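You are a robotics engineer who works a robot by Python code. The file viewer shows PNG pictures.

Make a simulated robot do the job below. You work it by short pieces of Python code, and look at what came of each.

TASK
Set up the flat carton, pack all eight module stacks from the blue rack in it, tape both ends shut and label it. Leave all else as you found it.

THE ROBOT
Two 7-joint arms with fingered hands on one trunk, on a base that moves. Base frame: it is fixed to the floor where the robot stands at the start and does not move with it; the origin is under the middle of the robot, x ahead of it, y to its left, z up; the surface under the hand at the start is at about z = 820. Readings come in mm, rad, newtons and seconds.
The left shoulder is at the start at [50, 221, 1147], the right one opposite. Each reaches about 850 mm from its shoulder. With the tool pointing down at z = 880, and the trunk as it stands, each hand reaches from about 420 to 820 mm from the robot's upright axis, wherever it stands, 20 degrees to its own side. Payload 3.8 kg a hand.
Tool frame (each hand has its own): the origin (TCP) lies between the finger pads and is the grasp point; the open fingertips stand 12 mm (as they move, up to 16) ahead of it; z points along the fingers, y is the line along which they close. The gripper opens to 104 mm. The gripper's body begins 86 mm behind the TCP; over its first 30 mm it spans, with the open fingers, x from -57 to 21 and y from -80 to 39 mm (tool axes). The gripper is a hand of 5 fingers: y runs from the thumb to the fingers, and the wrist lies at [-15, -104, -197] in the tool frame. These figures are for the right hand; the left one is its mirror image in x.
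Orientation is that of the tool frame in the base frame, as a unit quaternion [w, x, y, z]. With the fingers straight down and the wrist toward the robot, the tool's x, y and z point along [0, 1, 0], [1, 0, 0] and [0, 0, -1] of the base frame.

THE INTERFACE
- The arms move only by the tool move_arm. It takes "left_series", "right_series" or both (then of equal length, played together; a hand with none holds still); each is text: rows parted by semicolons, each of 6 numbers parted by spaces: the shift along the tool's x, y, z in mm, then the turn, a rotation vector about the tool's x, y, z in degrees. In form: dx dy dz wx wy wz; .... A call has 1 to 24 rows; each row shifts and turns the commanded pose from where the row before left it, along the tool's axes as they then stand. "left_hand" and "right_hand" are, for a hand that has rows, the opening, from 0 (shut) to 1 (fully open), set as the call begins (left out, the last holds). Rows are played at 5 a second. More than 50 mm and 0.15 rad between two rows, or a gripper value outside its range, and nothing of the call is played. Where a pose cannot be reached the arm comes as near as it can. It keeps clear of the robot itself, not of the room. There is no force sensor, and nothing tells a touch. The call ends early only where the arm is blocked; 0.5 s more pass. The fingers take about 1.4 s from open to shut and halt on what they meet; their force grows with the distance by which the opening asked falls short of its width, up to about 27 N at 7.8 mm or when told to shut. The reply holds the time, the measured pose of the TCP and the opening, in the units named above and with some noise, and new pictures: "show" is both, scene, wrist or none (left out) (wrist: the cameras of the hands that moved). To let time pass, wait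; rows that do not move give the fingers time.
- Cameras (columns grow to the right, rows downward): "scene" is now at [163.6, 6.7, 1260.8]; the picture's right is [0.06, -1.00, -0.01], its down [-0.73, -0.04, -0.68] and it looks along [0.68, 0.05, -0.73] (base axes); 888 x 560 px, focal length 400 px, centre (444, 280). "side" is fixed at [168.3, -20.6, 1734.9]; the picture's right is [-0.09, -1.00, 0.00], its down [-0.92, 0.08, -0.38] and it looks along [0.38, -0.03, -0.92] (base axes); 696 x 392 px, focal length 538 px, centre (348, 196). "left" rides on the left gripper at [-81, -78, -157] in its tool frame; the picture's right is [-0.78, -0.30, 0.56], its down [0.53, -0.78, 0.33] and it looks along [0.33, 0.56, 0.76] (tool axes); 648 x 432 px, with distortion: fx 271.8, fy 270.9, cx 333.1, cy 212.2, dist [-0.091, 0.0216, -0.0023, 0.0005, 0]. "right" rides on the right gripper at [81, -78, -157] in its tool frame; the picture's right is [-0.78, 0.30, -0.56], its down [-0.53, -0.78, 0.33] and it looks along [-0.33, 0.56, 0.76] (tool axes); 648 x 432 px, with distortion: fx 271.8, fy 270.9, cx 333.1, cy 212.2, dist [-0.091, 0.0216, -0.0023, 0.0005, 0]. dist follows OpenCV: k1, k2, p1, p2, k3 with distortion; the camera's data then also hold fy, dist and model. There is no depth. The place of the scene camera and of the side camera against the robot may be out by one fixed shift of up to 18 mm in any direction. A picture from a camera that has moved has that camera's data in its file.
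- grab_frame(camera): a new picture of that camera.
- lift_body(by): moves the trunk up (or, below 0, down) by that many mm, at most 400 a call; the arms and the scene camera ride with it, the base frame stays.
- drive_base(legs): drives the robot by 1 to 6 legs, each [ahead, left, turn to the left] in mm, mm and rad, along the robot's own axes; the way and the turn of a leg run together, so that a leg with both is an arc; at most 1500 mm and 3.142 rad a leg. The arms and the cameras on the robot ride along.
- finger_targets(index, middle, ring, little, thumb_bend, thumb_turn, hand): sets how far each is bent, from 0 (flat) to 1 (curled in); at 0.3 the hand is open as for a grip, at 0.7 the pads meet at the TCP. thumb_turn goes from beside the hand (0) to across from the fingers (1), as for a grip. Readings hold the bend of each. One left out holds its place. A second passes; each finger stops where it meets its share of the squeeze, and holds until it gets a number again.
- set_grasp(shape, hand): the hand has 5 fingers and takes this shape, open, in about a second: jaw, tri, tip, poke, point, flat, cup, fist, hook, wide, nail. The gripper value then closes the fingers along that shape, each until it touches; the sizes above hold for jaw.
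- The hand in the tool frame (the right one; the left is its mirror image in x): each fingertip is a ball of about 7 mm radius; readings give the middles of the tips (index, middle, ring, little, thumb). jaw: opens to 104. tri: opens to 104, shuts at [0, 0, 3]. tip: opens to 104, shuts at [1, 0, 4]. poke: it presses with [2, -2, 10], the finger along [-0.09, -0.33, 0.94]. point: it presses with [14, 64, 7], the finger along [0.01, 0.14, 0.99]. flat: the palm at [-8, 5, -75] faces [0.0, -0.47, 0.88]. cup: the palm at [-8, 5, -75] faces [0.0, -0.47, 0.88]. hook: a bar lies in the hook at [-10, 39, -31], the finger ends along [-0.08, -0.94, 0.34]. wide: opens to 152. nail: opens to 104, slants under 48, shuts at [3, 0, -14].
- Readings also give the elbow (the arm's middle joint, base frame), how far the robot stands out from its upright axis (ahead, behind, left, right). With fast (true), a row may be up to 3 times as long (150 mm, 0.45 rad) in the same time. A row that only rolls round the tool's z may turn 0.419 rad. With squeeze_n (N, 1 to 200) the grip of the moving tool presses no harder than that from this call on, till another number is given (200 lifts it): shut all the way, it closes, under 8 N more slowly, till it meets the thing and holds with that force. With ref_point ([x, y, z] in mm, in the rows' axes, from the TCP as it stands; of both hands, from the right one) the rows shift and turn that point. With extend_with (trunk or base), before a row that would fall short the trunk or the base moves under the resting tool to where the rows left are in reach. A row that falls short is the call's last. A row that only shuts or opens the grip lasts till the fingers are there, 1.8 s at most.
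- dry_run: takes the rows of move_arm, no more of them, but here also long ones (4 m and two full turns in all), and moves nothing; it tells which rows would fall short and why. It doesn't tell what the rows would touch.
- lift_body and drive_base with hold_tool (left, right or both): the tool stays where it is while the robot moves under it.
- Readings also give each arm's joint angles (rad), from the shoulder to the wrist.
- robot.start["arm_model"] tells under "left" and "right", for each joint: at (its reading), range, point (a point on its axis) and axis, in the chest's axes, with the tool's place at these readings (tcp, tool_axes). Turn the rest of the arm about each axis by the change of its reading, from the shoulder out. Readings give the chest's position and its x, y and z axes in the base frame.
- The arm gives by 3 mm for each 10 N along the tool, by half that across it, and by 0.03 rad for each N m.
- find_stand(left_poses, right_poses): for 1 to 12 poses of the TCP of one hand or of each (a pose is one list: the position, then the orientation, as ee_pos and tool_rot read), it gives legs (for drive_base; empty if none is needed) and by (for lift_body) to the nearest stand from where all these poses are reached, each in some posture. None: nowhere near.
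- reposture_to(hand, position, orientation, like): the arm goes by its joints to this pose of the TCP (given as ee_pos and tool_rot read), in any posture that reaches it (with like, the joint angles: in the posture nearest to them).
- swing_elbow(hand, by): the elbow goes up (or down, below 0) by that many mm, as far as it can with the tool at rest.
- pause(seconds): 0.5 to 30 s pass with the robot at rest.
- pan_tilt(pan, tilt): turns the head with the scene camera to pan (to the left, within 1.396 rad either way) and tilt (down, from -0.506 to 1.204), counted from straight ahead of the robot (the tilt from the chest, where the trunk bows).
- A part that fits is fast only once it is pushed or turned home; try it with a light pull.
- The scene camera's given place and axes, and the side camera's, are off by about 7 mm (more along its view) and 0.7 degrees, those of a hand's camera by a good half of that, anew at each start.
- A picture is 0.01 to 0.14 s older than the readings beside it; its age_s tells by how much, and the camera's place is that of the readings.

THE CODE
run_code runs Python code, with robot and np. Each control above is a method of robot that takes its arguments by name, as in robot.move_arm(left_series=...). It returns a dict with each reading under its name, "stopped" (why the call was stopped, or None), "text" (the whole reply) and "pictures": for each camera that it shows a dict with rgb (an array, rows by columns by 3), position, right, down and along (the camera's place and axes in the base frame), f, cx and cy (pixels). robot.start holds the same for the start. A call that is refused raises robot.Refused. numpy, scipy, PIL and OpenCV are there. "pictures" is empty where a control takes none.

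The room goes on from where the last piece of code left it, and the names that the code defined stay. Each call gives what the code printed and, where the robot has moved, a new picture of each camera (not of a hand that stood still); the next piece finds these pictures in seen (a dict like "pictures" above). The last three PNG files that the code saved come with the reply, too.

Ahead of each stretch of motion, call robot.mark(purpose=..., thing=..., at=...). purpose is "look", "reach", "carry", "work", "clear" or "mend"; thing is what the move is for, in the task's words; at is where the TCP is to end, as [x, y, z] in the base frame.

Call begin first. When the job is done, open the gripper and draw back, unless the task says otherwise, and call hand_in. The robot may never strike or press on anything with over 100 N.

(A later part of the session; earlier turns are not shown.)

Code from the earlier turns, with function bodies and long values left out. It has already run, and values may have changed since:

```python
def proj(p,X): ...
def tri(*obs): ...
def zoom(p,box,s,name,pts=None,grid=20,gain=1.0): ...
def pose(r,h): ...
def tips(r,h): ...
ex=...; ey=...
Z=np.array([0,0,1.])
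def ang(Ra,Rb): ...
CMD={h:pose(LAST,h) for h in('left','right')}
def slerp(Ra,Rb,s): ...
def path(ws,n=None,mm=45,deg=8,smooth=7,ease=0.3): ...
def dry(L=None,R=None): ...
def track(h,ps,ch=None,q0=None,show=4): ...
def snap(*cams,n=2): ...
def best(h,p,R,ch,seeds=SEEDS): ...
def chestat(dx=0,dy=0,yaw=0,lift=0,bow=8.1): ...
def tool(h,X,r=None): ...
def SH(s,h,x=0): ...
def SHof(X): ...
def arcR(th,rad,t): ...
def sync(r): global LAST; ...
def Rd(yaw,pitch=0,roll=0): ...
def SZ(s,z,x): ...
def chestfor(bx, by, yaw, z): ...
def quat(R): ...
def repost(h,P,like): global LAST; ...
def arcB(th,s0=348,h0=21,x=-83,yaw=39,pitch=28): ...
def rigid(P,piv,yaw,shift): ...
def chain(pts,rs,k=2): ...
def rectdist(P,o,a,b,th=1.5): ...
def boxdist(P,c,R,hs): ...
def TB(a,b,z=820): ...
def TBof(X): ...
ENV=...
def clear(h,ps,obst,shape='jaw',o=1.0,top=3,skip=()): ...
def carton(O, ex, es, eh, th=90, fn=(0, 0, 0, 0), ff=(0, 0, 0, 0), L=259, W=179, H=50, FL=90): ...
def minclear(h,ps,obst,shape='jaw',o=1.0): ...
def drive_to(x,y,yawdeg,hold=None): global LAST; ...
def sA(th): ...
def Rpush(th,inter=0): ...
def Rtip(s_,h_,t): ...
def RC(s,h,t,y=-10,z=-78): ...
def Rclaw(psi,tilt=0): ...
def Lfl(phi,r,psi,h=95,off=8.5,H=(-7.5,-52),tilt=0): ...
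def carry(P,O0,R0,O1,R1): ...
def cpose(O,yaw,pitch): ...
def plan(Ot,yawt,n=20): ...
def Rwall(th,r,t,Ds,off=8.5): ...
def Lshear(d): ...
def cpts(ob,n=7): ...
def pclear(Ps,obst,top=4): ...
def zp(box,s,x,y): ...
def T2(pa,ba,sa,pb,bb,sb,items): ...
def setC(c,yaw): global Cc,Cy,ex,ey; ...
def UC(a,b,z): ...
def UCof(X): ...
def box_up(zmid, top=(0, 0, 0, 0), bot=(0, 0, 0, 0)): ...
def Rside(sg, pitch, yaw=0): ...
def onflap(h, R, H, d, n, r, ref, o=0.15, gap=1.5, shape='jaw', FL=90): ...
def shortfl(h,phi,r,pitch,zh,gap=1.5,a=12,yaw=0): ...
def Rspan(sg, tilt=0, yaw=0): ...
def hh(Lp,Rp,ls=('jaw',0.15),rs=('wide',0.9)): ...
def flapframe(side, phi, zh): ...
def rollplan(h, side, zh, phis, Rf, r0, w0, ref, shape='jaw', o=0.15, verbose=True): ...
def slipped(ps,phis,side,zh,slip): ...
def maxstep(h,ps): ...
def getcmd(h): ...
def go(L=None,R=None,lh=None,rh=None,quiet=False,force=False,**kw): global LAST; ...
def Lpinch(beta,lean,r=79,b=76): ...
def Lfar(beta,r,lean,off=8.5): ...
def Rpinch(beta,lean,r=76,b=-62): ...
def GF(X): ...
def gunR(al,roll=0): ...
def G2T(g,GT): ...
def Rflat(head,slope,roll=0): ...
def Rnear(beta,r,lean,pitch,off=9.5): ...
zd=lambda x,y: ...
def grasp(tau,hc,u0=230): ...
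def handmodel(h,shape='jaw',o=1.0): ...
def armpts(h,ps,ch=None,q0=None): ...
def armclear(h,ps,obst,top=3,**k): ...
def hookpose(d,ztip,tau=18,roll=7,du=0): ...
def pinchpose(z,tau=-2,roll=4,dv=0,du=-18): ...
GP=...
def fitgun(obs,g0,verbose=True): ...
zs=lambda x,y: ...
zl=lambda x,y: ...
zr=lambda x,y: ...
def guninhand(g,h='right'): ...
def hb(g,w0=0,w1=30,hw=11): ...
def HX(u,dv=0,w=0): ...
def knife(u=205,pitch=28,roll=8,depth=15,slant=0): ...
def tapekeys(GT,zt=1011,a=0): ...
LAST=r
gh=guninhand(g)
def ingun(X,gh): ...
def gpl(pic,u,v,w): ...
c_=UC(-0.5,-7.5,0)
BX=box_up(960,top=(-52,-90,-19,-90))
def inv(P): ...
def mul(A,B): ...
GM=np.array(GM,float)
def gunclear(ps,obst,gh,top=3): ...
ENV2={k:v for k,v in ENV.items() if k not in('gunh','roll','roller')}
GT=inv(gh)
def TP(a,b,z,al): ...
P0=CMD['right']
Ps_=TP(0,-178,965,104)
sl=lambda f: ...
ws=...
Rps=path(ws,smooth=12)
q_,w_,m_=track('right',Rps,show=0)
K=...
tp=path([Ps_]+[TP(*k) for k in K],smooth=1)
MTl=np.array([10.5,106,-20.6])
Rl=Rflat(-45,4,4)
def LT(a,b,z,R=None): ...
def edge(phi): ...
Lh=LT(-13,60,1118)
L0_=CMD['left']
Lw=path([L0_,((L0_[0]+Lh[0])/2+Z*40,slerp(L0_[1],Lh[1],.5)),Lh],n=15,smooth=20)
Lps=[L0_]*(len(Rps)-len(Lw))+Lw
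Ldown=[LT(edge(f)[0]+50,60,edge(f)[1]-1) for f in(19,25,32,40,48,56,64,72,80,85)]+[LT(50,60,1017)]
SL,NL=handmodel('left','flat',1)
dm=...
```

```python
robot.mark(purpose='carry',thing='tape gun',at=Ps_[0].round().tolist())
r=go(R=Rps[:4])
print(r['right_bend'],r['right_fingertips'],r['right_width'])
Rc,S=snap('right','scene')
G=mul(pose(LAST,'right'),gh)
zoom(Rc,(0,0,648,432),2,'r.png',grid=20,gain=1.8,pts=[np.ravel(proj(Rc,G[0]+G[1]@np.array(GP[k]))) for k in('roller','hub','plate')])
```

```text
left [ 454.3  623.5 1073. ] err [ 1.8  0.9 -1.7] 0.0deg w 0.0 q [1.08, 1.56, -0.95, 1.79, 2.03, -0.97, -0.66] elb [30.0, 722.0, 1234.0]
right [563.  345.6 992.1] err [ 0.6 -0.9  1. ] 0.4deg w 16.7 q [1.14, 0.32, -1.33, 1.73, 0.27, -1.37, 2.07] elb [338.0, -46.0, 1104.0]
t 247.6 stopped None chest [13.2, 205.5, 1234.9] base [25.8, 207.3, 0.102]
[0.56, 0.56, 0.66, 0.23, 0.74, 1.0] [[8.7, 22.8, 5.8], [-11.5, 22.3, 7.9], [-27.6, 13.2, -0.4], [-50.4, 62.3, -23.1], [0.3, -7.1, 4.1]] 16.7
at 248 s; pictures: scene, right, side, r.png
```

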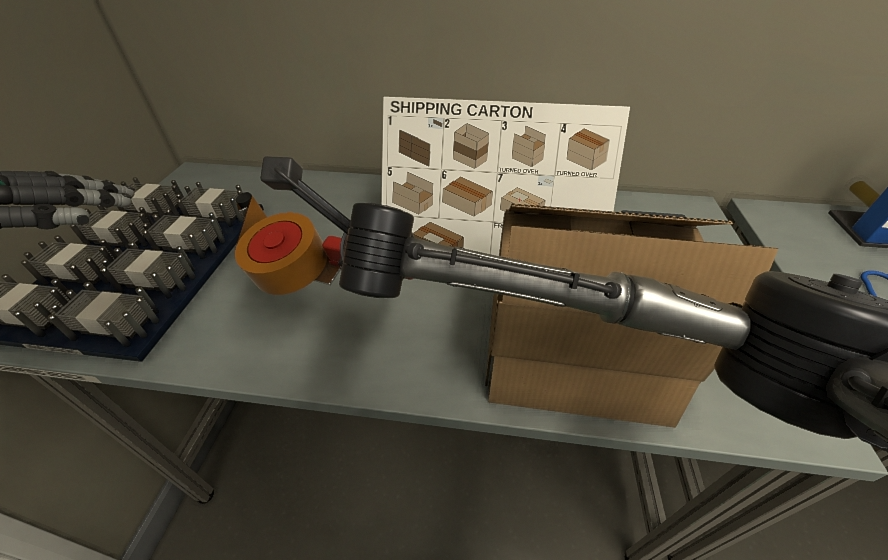

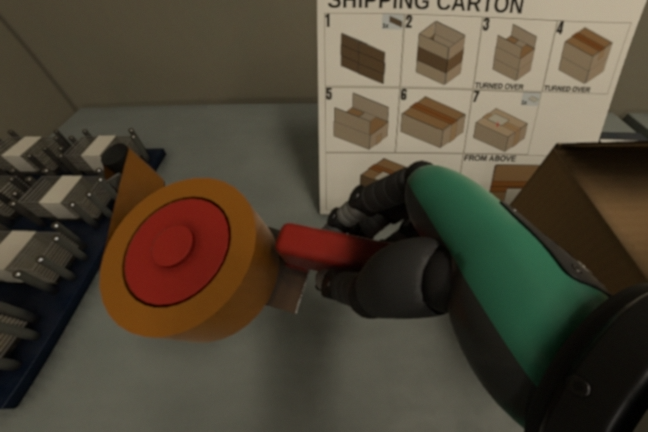

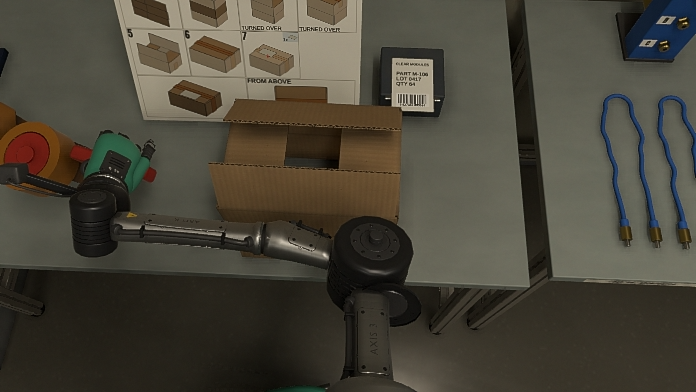

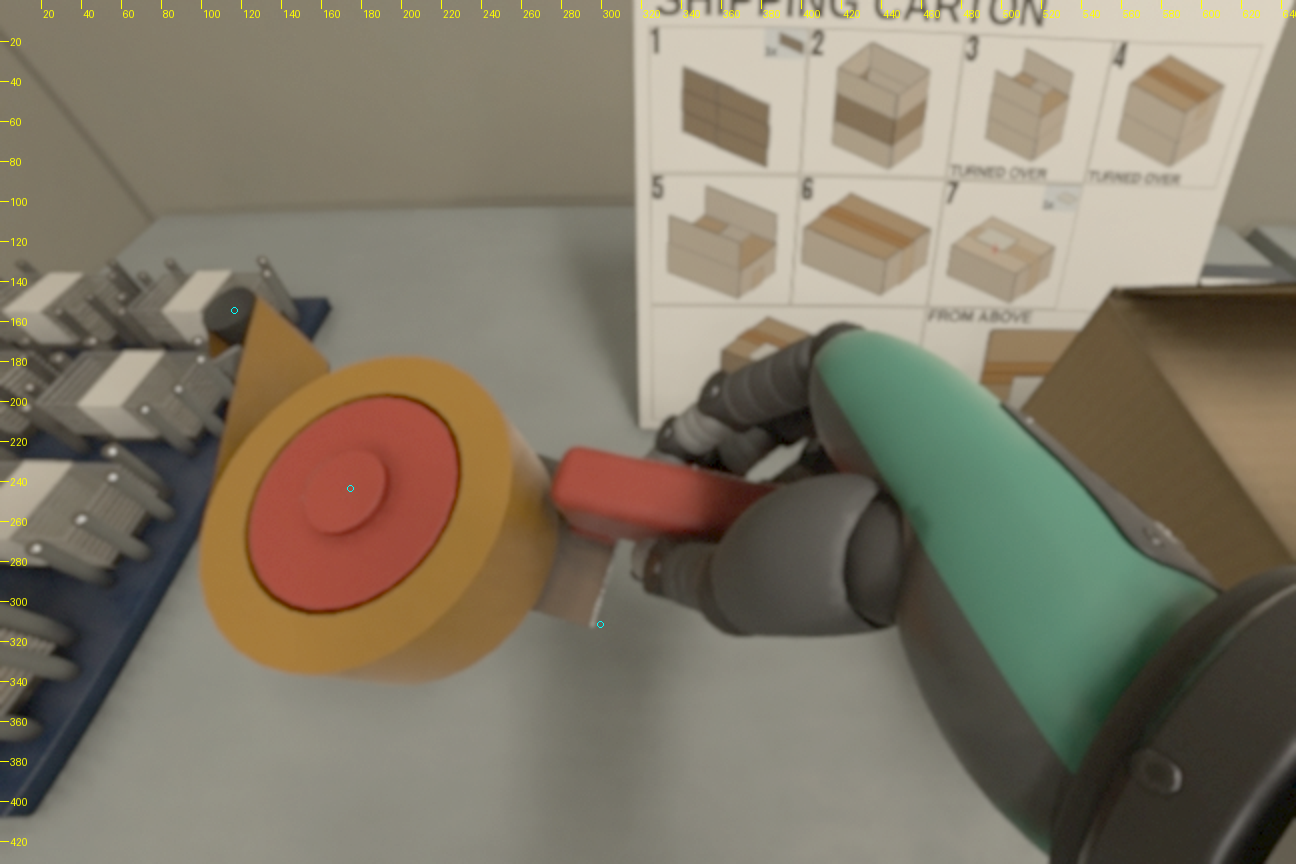

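```python
r=go(L=Lps[4:],R=Rps[4:])
print(r['right_bend'],r['right_fingertips'],r['right_width'])
Rc,S,D,Lc=snap('right','scene','side','left')
G=mul(pose(LAST,'right'),gh)
zoom(Rc,(0,0,648,432),2,'r.png',grid=20,gain=1.8,pts=[np.ravel(proj(Rc,G[0]+G[1]@np.array(GP[k]))) for k in('roller','hub','plate')])
```

```text
left [ 479.6  142.8 1056.3] err [ 1.2 -0.4  1. ] 0.3deg w 0.0 q [1.13, 0.55, -1.19, 2.03, 0.81, -0.85, 0.38] elb [252.0, 582.0, 1116.0]
right [ 506.  -221.2 1161.7] err [0.3 1.3 2.9] 0.2deg w 16.6 q [1.57, 2.02, -1.37, 2.0, 2.27, -0.7, -1.71] elb [7.0, -298.0, 1245.0]
t 255.0 stopped None chest [12.8, 204.9, 1236.0] base [25.8, 207.3, 0.102]
[0.55, 0.56, 0.66, 0.41, 0.74, 1.0] [[10.0, 24.6, 5.9], [-11.5, 22.3, 7.9], [-27.2, 12.6, -0.9], [-46.8, 48.0, -16.1], [2.6, -5.3, 3.9]] 16.6
at 255 s; pictures: scene, right, left, side, r.png
```

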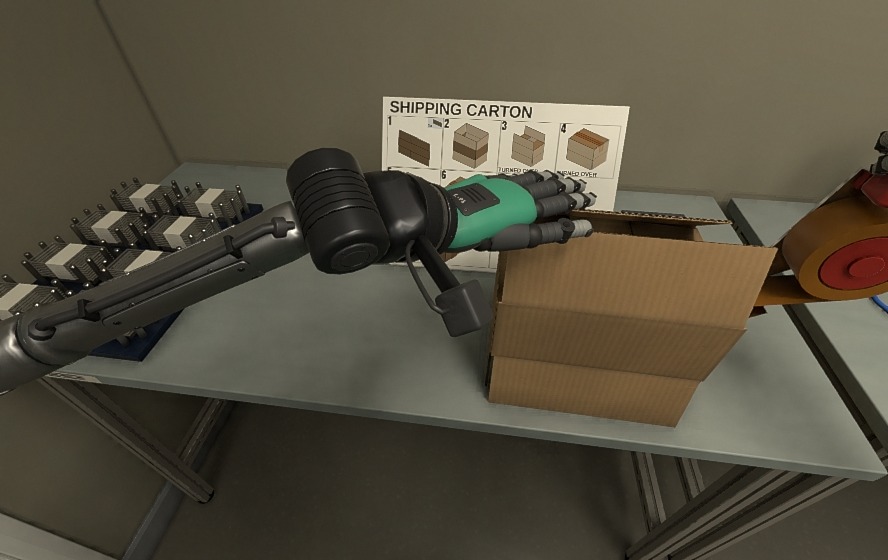

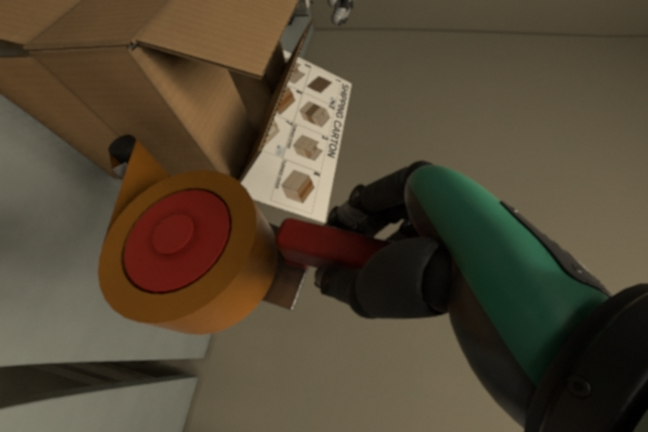

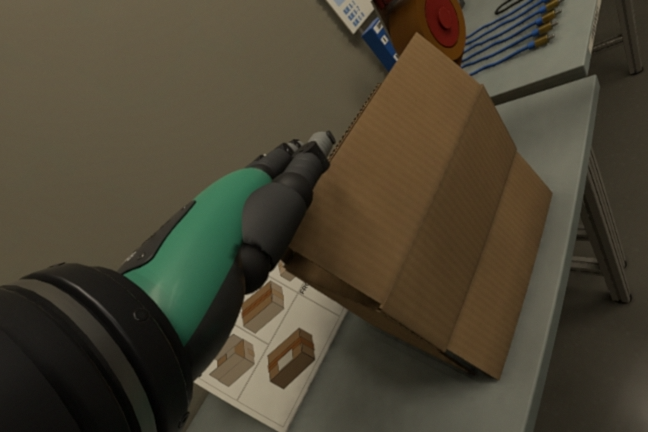

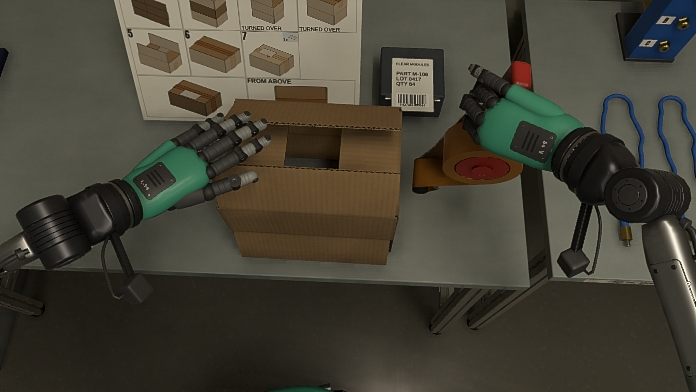

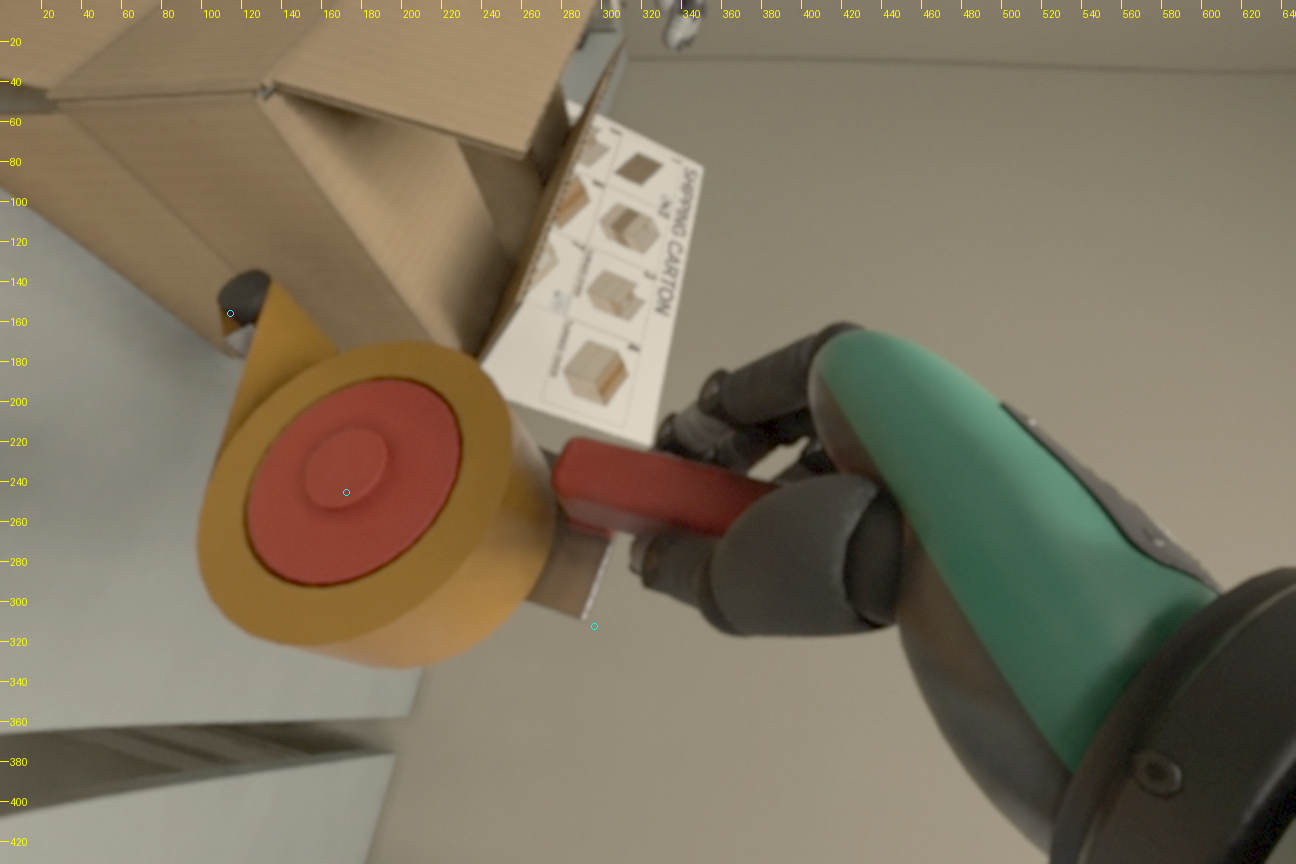

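```python
Ldown=[LT(-13,60,1104)]+[LT(edge(f)[0]+50,60,edge(f)[1]-1) for f in(19,25,32,40,48,56,64,72,79,84)]+[LT(49,60,1017)]
robot.mark(purpose='work',thing='carton long flaps',at=Ldown[-1][0].round().tolist())
r=go(L=Ldown)
print([UCof(t).round(1) for t in tips(r,'left')]); print(r['right_bend'])
Rc,S,D,Lc=snap('right','scene','side','left',n=4)
zoom(Rc,(0,0,324,300),3.5,'r.png',grid=20,gain=1.5)
zoom(D,(180,70,560,280),3.4,'d.png',grid=10,gain=1.4)
zoom(S,(470,170,888,440),3.2,'s.png',grid=10,gain=1.4)
```

```text
left [541.8 133.4 961.6] err [ 2.  -1.   7.3] 1.6deg w 96.0 q [1.05, 0.44, -1.29, 1.69, 0.81, -0.56, 0.2] elb [255.0, 550.0, 1088.0]
right [ 504.6 -221.9 1161. ] err [-1.1  0.6  2.2] 0.2deg w 16.6 q [1.57, 2.02, -1.38, 2.0, 2.28, -0.69, -1.72] elb [4.0, -295.0, 1242.0]
t 257.9 stopped None chest [11.6, 202.8, 1235.8] base [25.9, 207.3, 0.102]
[array([  26.6,   52.7, 1029.5]), array([  50. ,   59. , 1025.2]), array([  59.7,   82.2, 1028.5]), array([  57.1,  115.5, 1029.8]), array([ -24.6,   63.6, 1027.2])]
[0.55, 0.56, 0.66, 0.41, 0.74, 1.0]
at 259 s; pictures: scene, left, side, r.png, d.png, s.png
```

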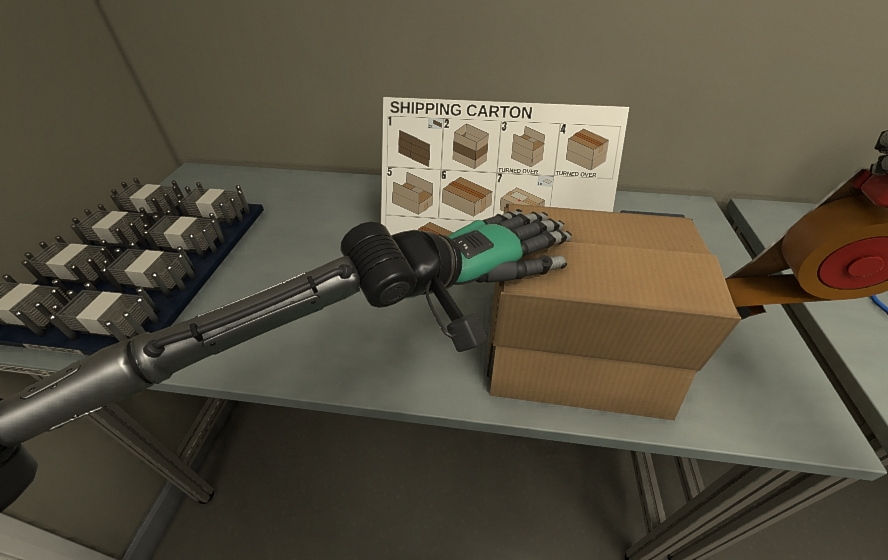

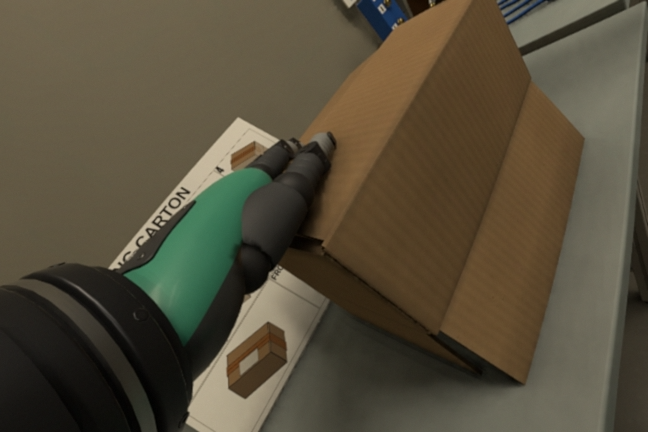

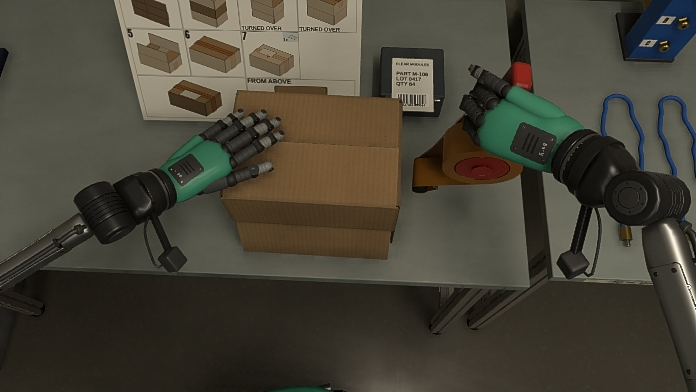

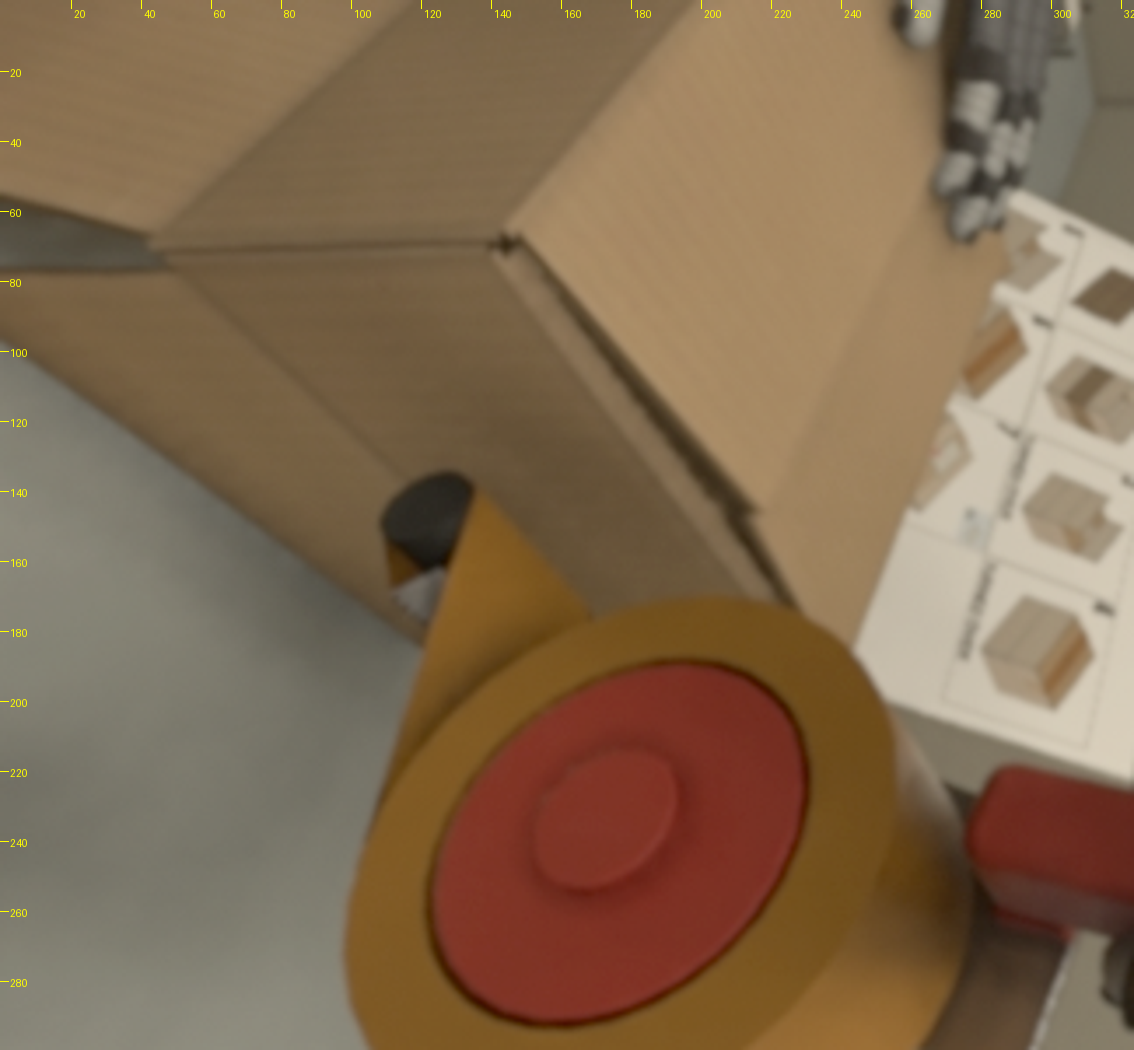

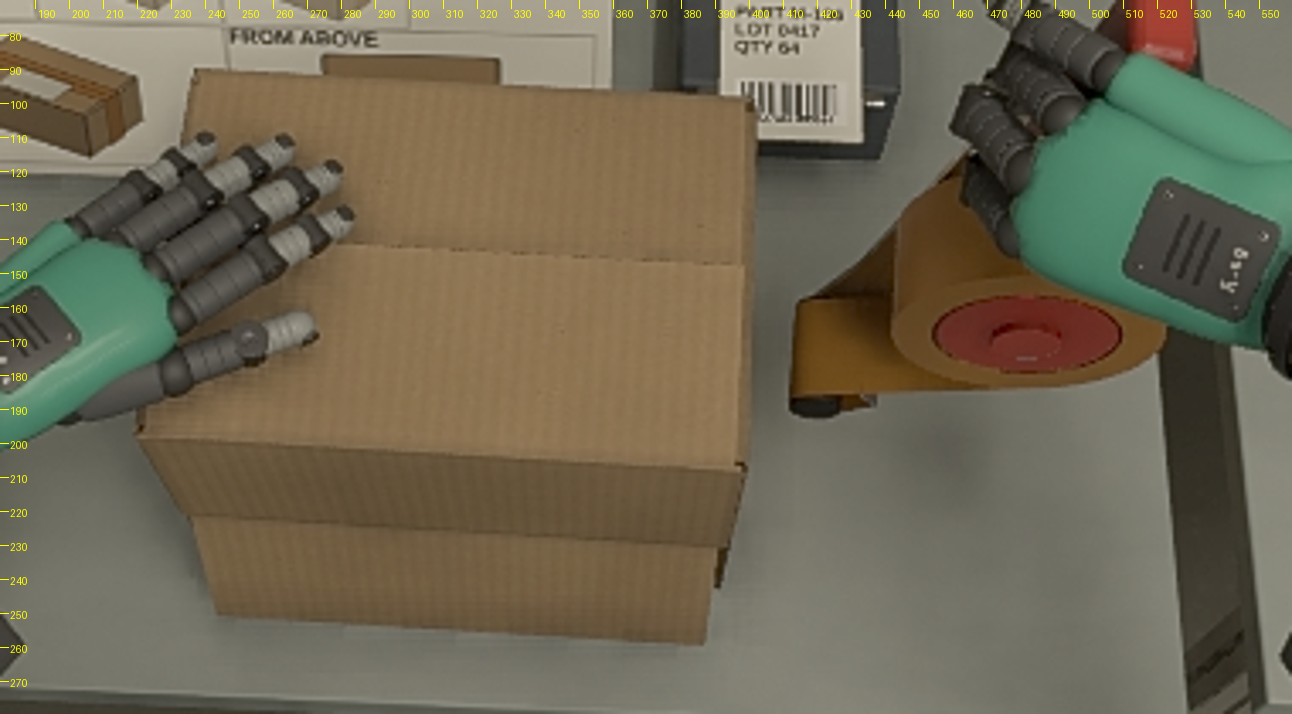

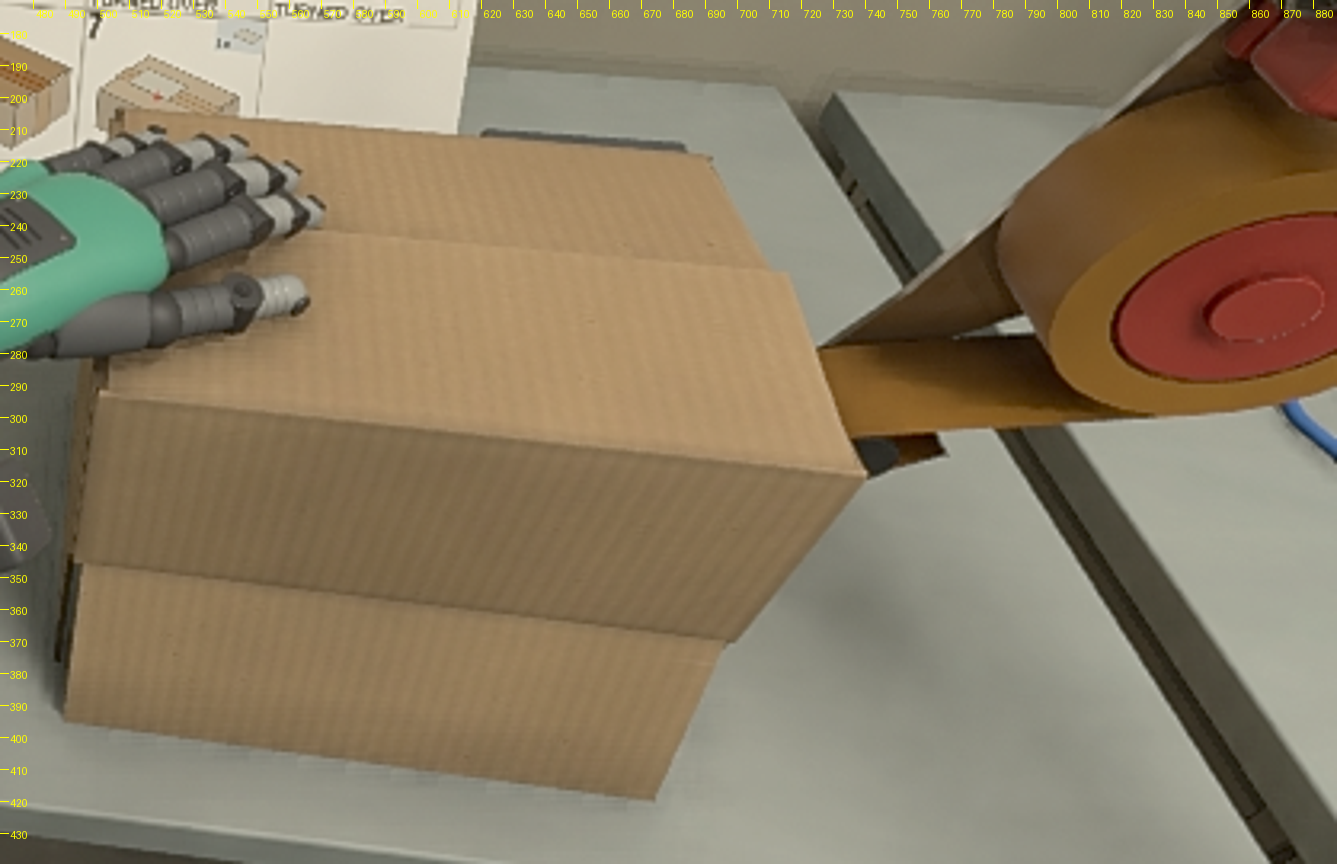

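```python
bR=((0,0,324,300),3.5); bD=((180,70,560,280),3.4); bS=((470,170,888,440),3.2)
M={}
for nm,obs_ in dict(hingeR=[(D,bD,747,469),(S,bS,866,476),(Rc,bR,497,240)],hingeL=[(D,bD,135,434),(S,bS,100,391)],seamR=[(D,bD,744,265),(S,bS,789,273),(Rc,bR,762,512)],
   farR=[(D,bD,750,98),(S,bS,711,157)],farL=[(D,bD,196,69),(S,bS,114,110)],lowR=[(D,bD,727,549),(S,bS,735,643),(Rc,bR,148,245)],lowL=[(D,bD,190,515),(S,bS,76,562)]).items():
    X,e=tri(*[(p_,*zp(*b_,x,y)) for p_,b_,x,y in obs_]); M[nm]=X; print(nm,X,UCof(X),e)
    if len(obs_)==3: print('   robot cams',UCof(tri(*[(p_,*zp(*b_,x,y)) for p_,b_,x,y in obs_[1:]])[0]))
obs=[('roller',(Rc,*zp(*bR,428,506))),('roller',(D,*zp(*bD,815,409))),('roller',(S,*zp(*bS,868,460))),
     ('hub',(Rc,*zp(*bR,605,818))),('hub',(D,*zp(*bD,1026,345))),('hub',(S,*zp(*bS,1266,310))),
     ('plate',(Rc,*zp((0,0,648,432),2,584,620)))]
g=fitgun(obs,mul(pose(LAST,'right'),gh)); print(UCof(g[0]),np.round(np.array([ex,ey,Z])@g[1],3).tolist())
gh2=guninhand(g); print(gh2[0]-gh[0],ang(gh2[1],gh[1]))
```

```text
hingeR [ 446.5 -105.2 1008.6] [ -75.9 -131.9 1008.6] [0.5, 0.5, 0.5]
   robot cams [ -75.8 -131.5 1008.5]
hingeL [ 481.9  153.3 1013.1] [ -77.5  129.  1013.1] [0.3, 0.3]
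seamR [ 534.8 -113.3 1025.3] [  12.7 -127.4 1025.3] [0.3, 1.5, 1.3]
   robot cams [  12.5 -127.3 1025.3]
farR [ 627.5 -128.8 1011.7] [ 106.6 -129.7 1011.7] [0.8, 0.8]
farL [ 667.7  128.3 1008.9] [ 110.   130.5 1008.9] [0.5, 0.5]
lowR [ 446.  -104.5  907.5] [ -76.5 -131.3  907.5] [1.0, 0.4, 1.3]
   robot cams [ -75.9 -131.1  907.4]
lowL [485.2 152.  904.8] [-74.1 128.2 904.8] [1.1, 1.1]
[('roller', [-0.8, -0.3]), ('roller', [0.3, -0.2]), ('roller', [-1.0, -0.7]), ('hub', [-0.5, -0.3]), ('hub', [0.1, -0.6]), ('hub', [0.4, -1.0]), ('plate', [0.1, 0.1])]
[  -3.6 -166.8  969.5] [[0.007, 0.037, -0.999], [-0.286, 0.958, 0.033], [0.958, 0.286, 0.017]]
[ 2.  10.6 -4.3] 3.5166299022329204
at 259 s; pictures: none, as the robot has not moved
```

```python
c_=UC(15.7,-0.5,0); setC(c_[:2],-8.15); print(Cc)
ghc=mul(inv(CMD['right']),g); GT=inv(ghc); gh=gh2
pL,RL=CMD['left']
Rp_=path([CMD['right'],TP(0,-152,955,104)],n=3)+[TP(0,-144,954,104),TP(0,-138.5,954,104)]
Lp_=[(pL-Z*z_,RL) for z_ in(3,6,8,8,8)]
robot.mark(purpose='work',thing='tape on the carton bottom',at=Rp_[-1][0].round().tolist())
r=go(L=Lp_,R=Rp_)
print([UCof(t).round(1) for t in tips(r,'left')]); print(r['right_bend'],r['right_fingertips'])
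Rc,S,D,Lc=snap('right','scene','side','left',n=4)
zoom(Rc,*bR,'r.png',grid=20,gain=1.5)
zoom(D,*bD,'d.png',grid=10,gain=1.4)
zoom(S,*bS,'s.png',grid=10,gain=1.4)
```

```text
[555.8  11.9   0. ]
left [540.  133.6 954.7] err [ 0.2 -0.8  8.4] 1.6deg w 0.0 q [1.04, 0.44, -1.29, 1.68, 0.8, -0.55, 0.2] elb [251.0, 552.0, 1085.0]
right [ 527.5 -188.1 1148.6] err [-1.6  0.7  2. ] 0.7deg w 16.7 q [1.5, 1.93, -1.35, 2.04, 2.14, -0.6, -1.64] elb [33.0, -300.0, 1246.0]
t 260.9 stopped None chest [11.6, 202.8, 1235.9] base [25.9, 207.3, 0.102]
[array([   9.3,   52.8, 1016.1]), array([  33.5,   59.1, 1021.1]), array([  42.3,   83. , 1021.6]), array([  39.4,  116.7, 1024.4]), array([ -44.2,   64.4, 1017.5])]
[0.55, 0.56, 0.66, 0.41, 0.74, 1.0] [[9.6, 24.4, 5.8], [-11.5, 22.3, 7.9], [-27.2, 12.6, -0.9], [-46.8, 48.0, -16.1], [0.9, -6.2, 3.1]]
at 261 s; pictures: scene, right, left, side, r.png, d.png, s.png
```

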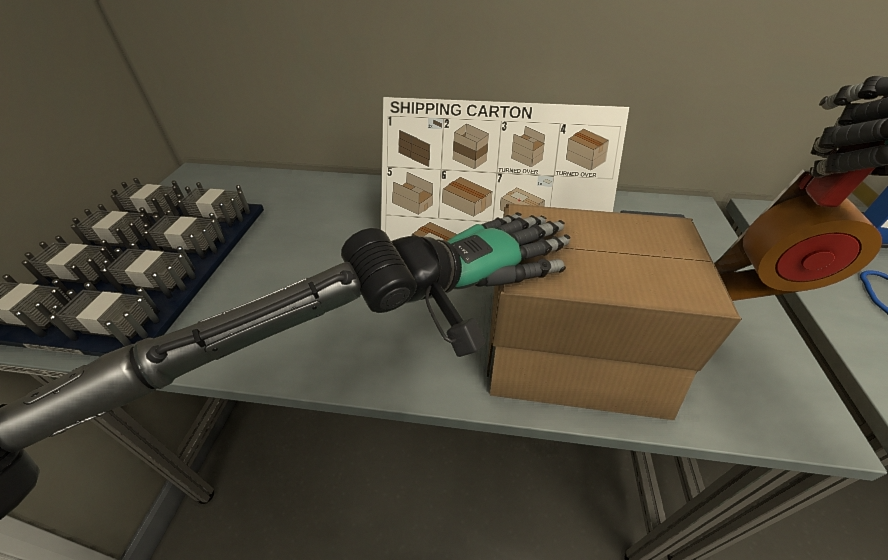

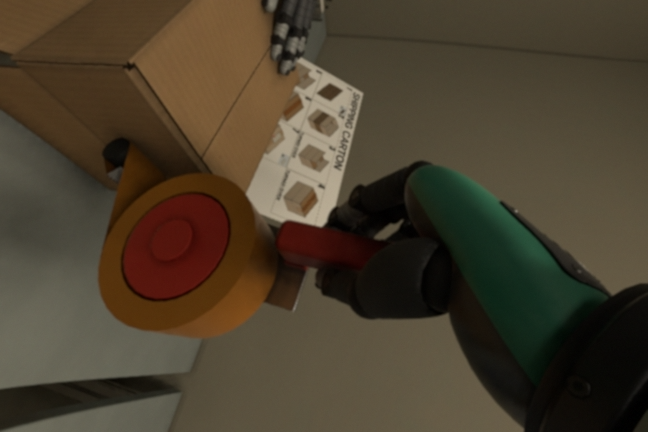

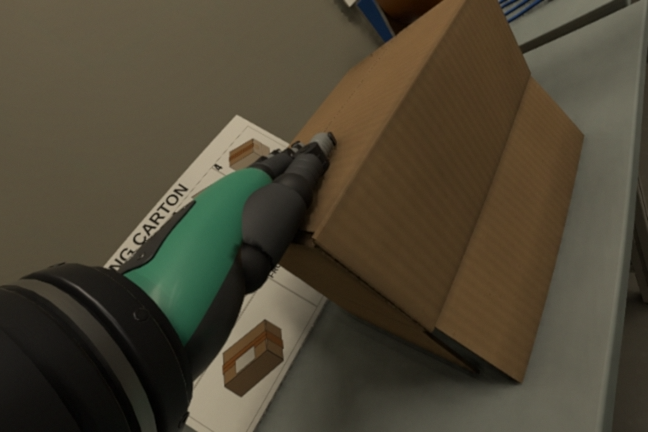

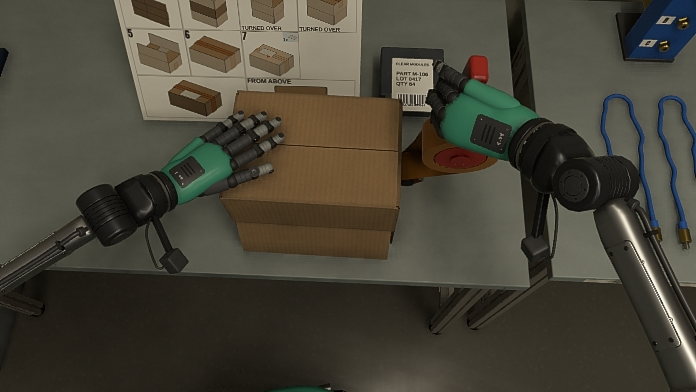

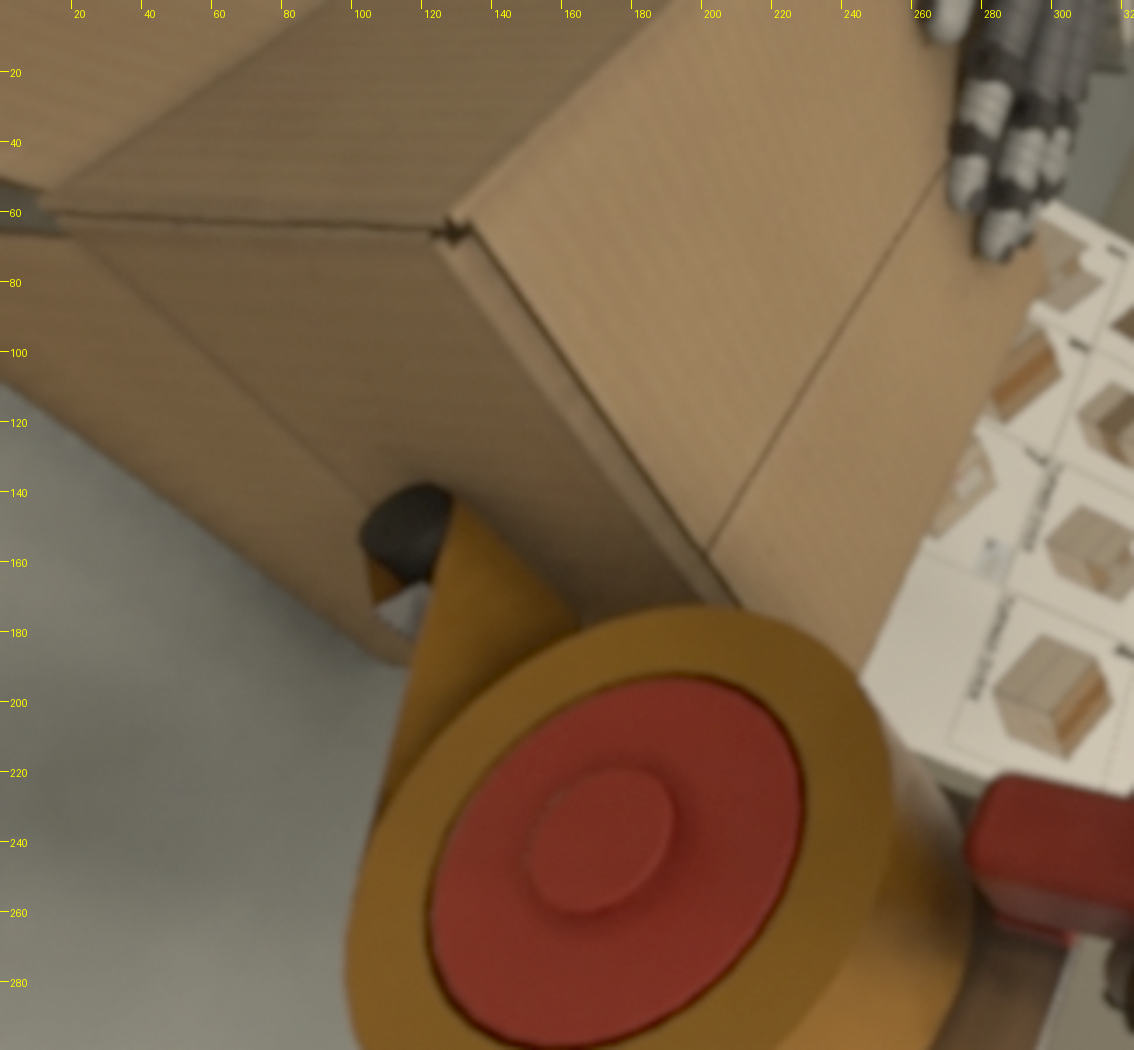

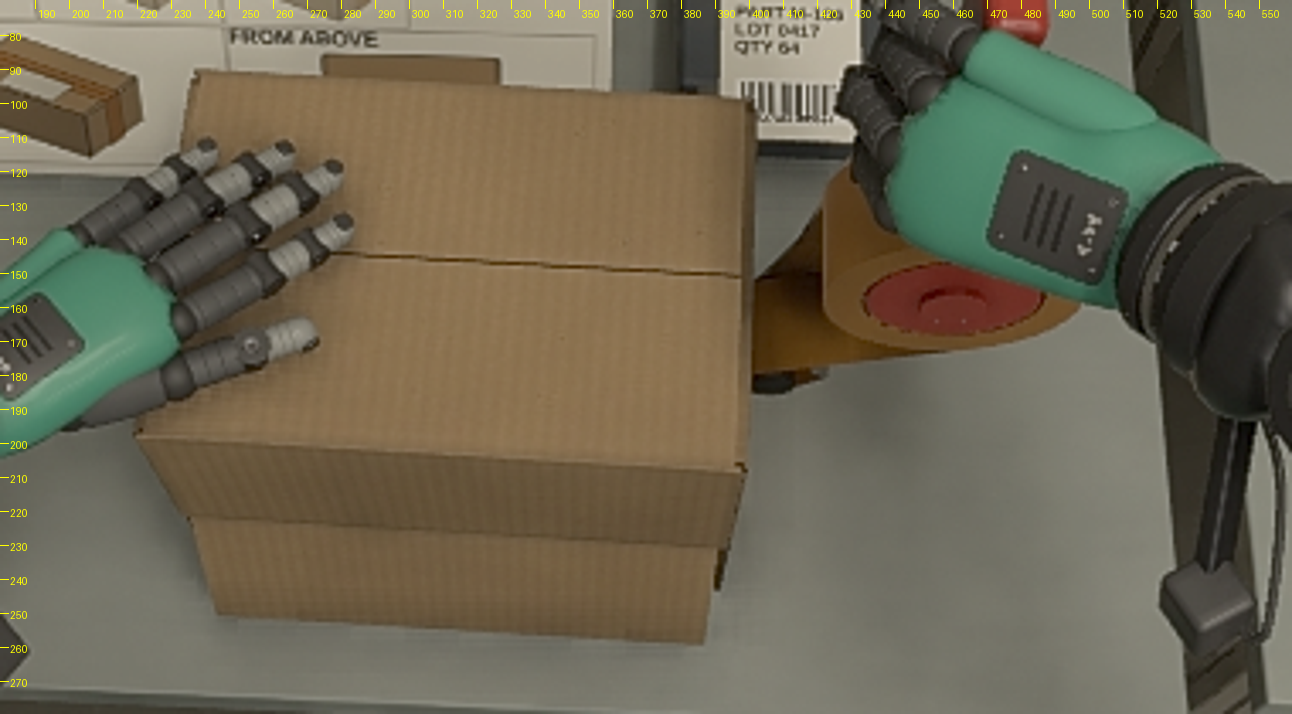

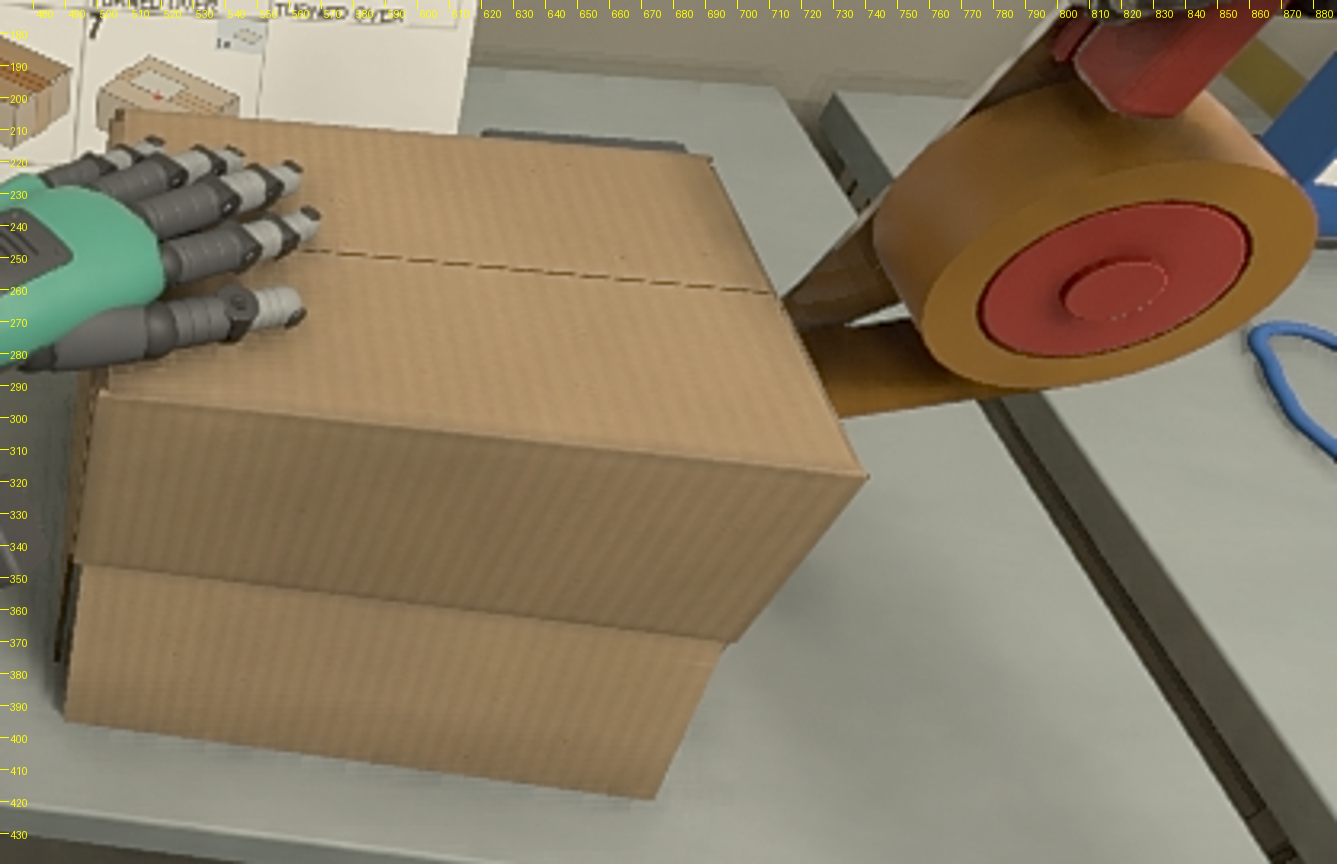

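```python
X,e=tri((Rc,*zp(*bR,408,518)),(D,*zp(*bD,773,385))); print('roller top',UCof(X),e)
X,e=tri((Rc,*zp(*bR,706,552)),(D,*zp(*bD,741,275)),(S,*zp(*bS,777,294))); print('seam R',UCof(X),e)
r=go(R=[TP(0,-135,954,104),TP(0,-135,962,104),TP(0,-135,974,103),TP(0,-135,986,102)])
print(r['right_bend'],r['right_fingertips'])
Rc,S,D,Lc=snap('right','scene','side','left',n=4)
zoom(Rc,*bR,'r.png',grid=20,gain=1.5)
zoom(D,(350,110,500,230),7,'d.png',grid=10,gain=1.4)
```

```text
roller top [ -28.5 -146.9  955.9] [0.4, 0.4]
seam R [  -3.  -126.9 1014.1] [0.3, 1.0, 1.1]
left [540.7 134.2 953.8] err [ 0.9 -0.2  7.5] 1.4deg w 96.0 q [1.04, 0.44, -1.29, 1.68, 0.8, -0.55, 0.2] elb [253.0, 551.0, 1084.0]
right [ 529.5 -177.4 1183.3] err [-1.1  1.2  2.6] 0.7deg w 16.6 q [1.48, 1.9, -1.22, 2.04, 2.04, -0.69, -1.48] elb [41.0, -301.0, 1252.0]
t 262.2 stopped None chest [11.6, 202.7, 1235.9] base [25.8, 207.3, 0.102]
[0.56, 0.57, 0.66, 0.47, 0.74, 1.0] [[10.0, 22.4, 5.3], [-11.5, 22.3, 7.9], [-27.2, 12.6, -0.9], [-46.4, 40.4, -13.9], [0.9, -6.8, 4.5]]
at 262 s; pictures: scene, right, left, side, r.png, d.png
```

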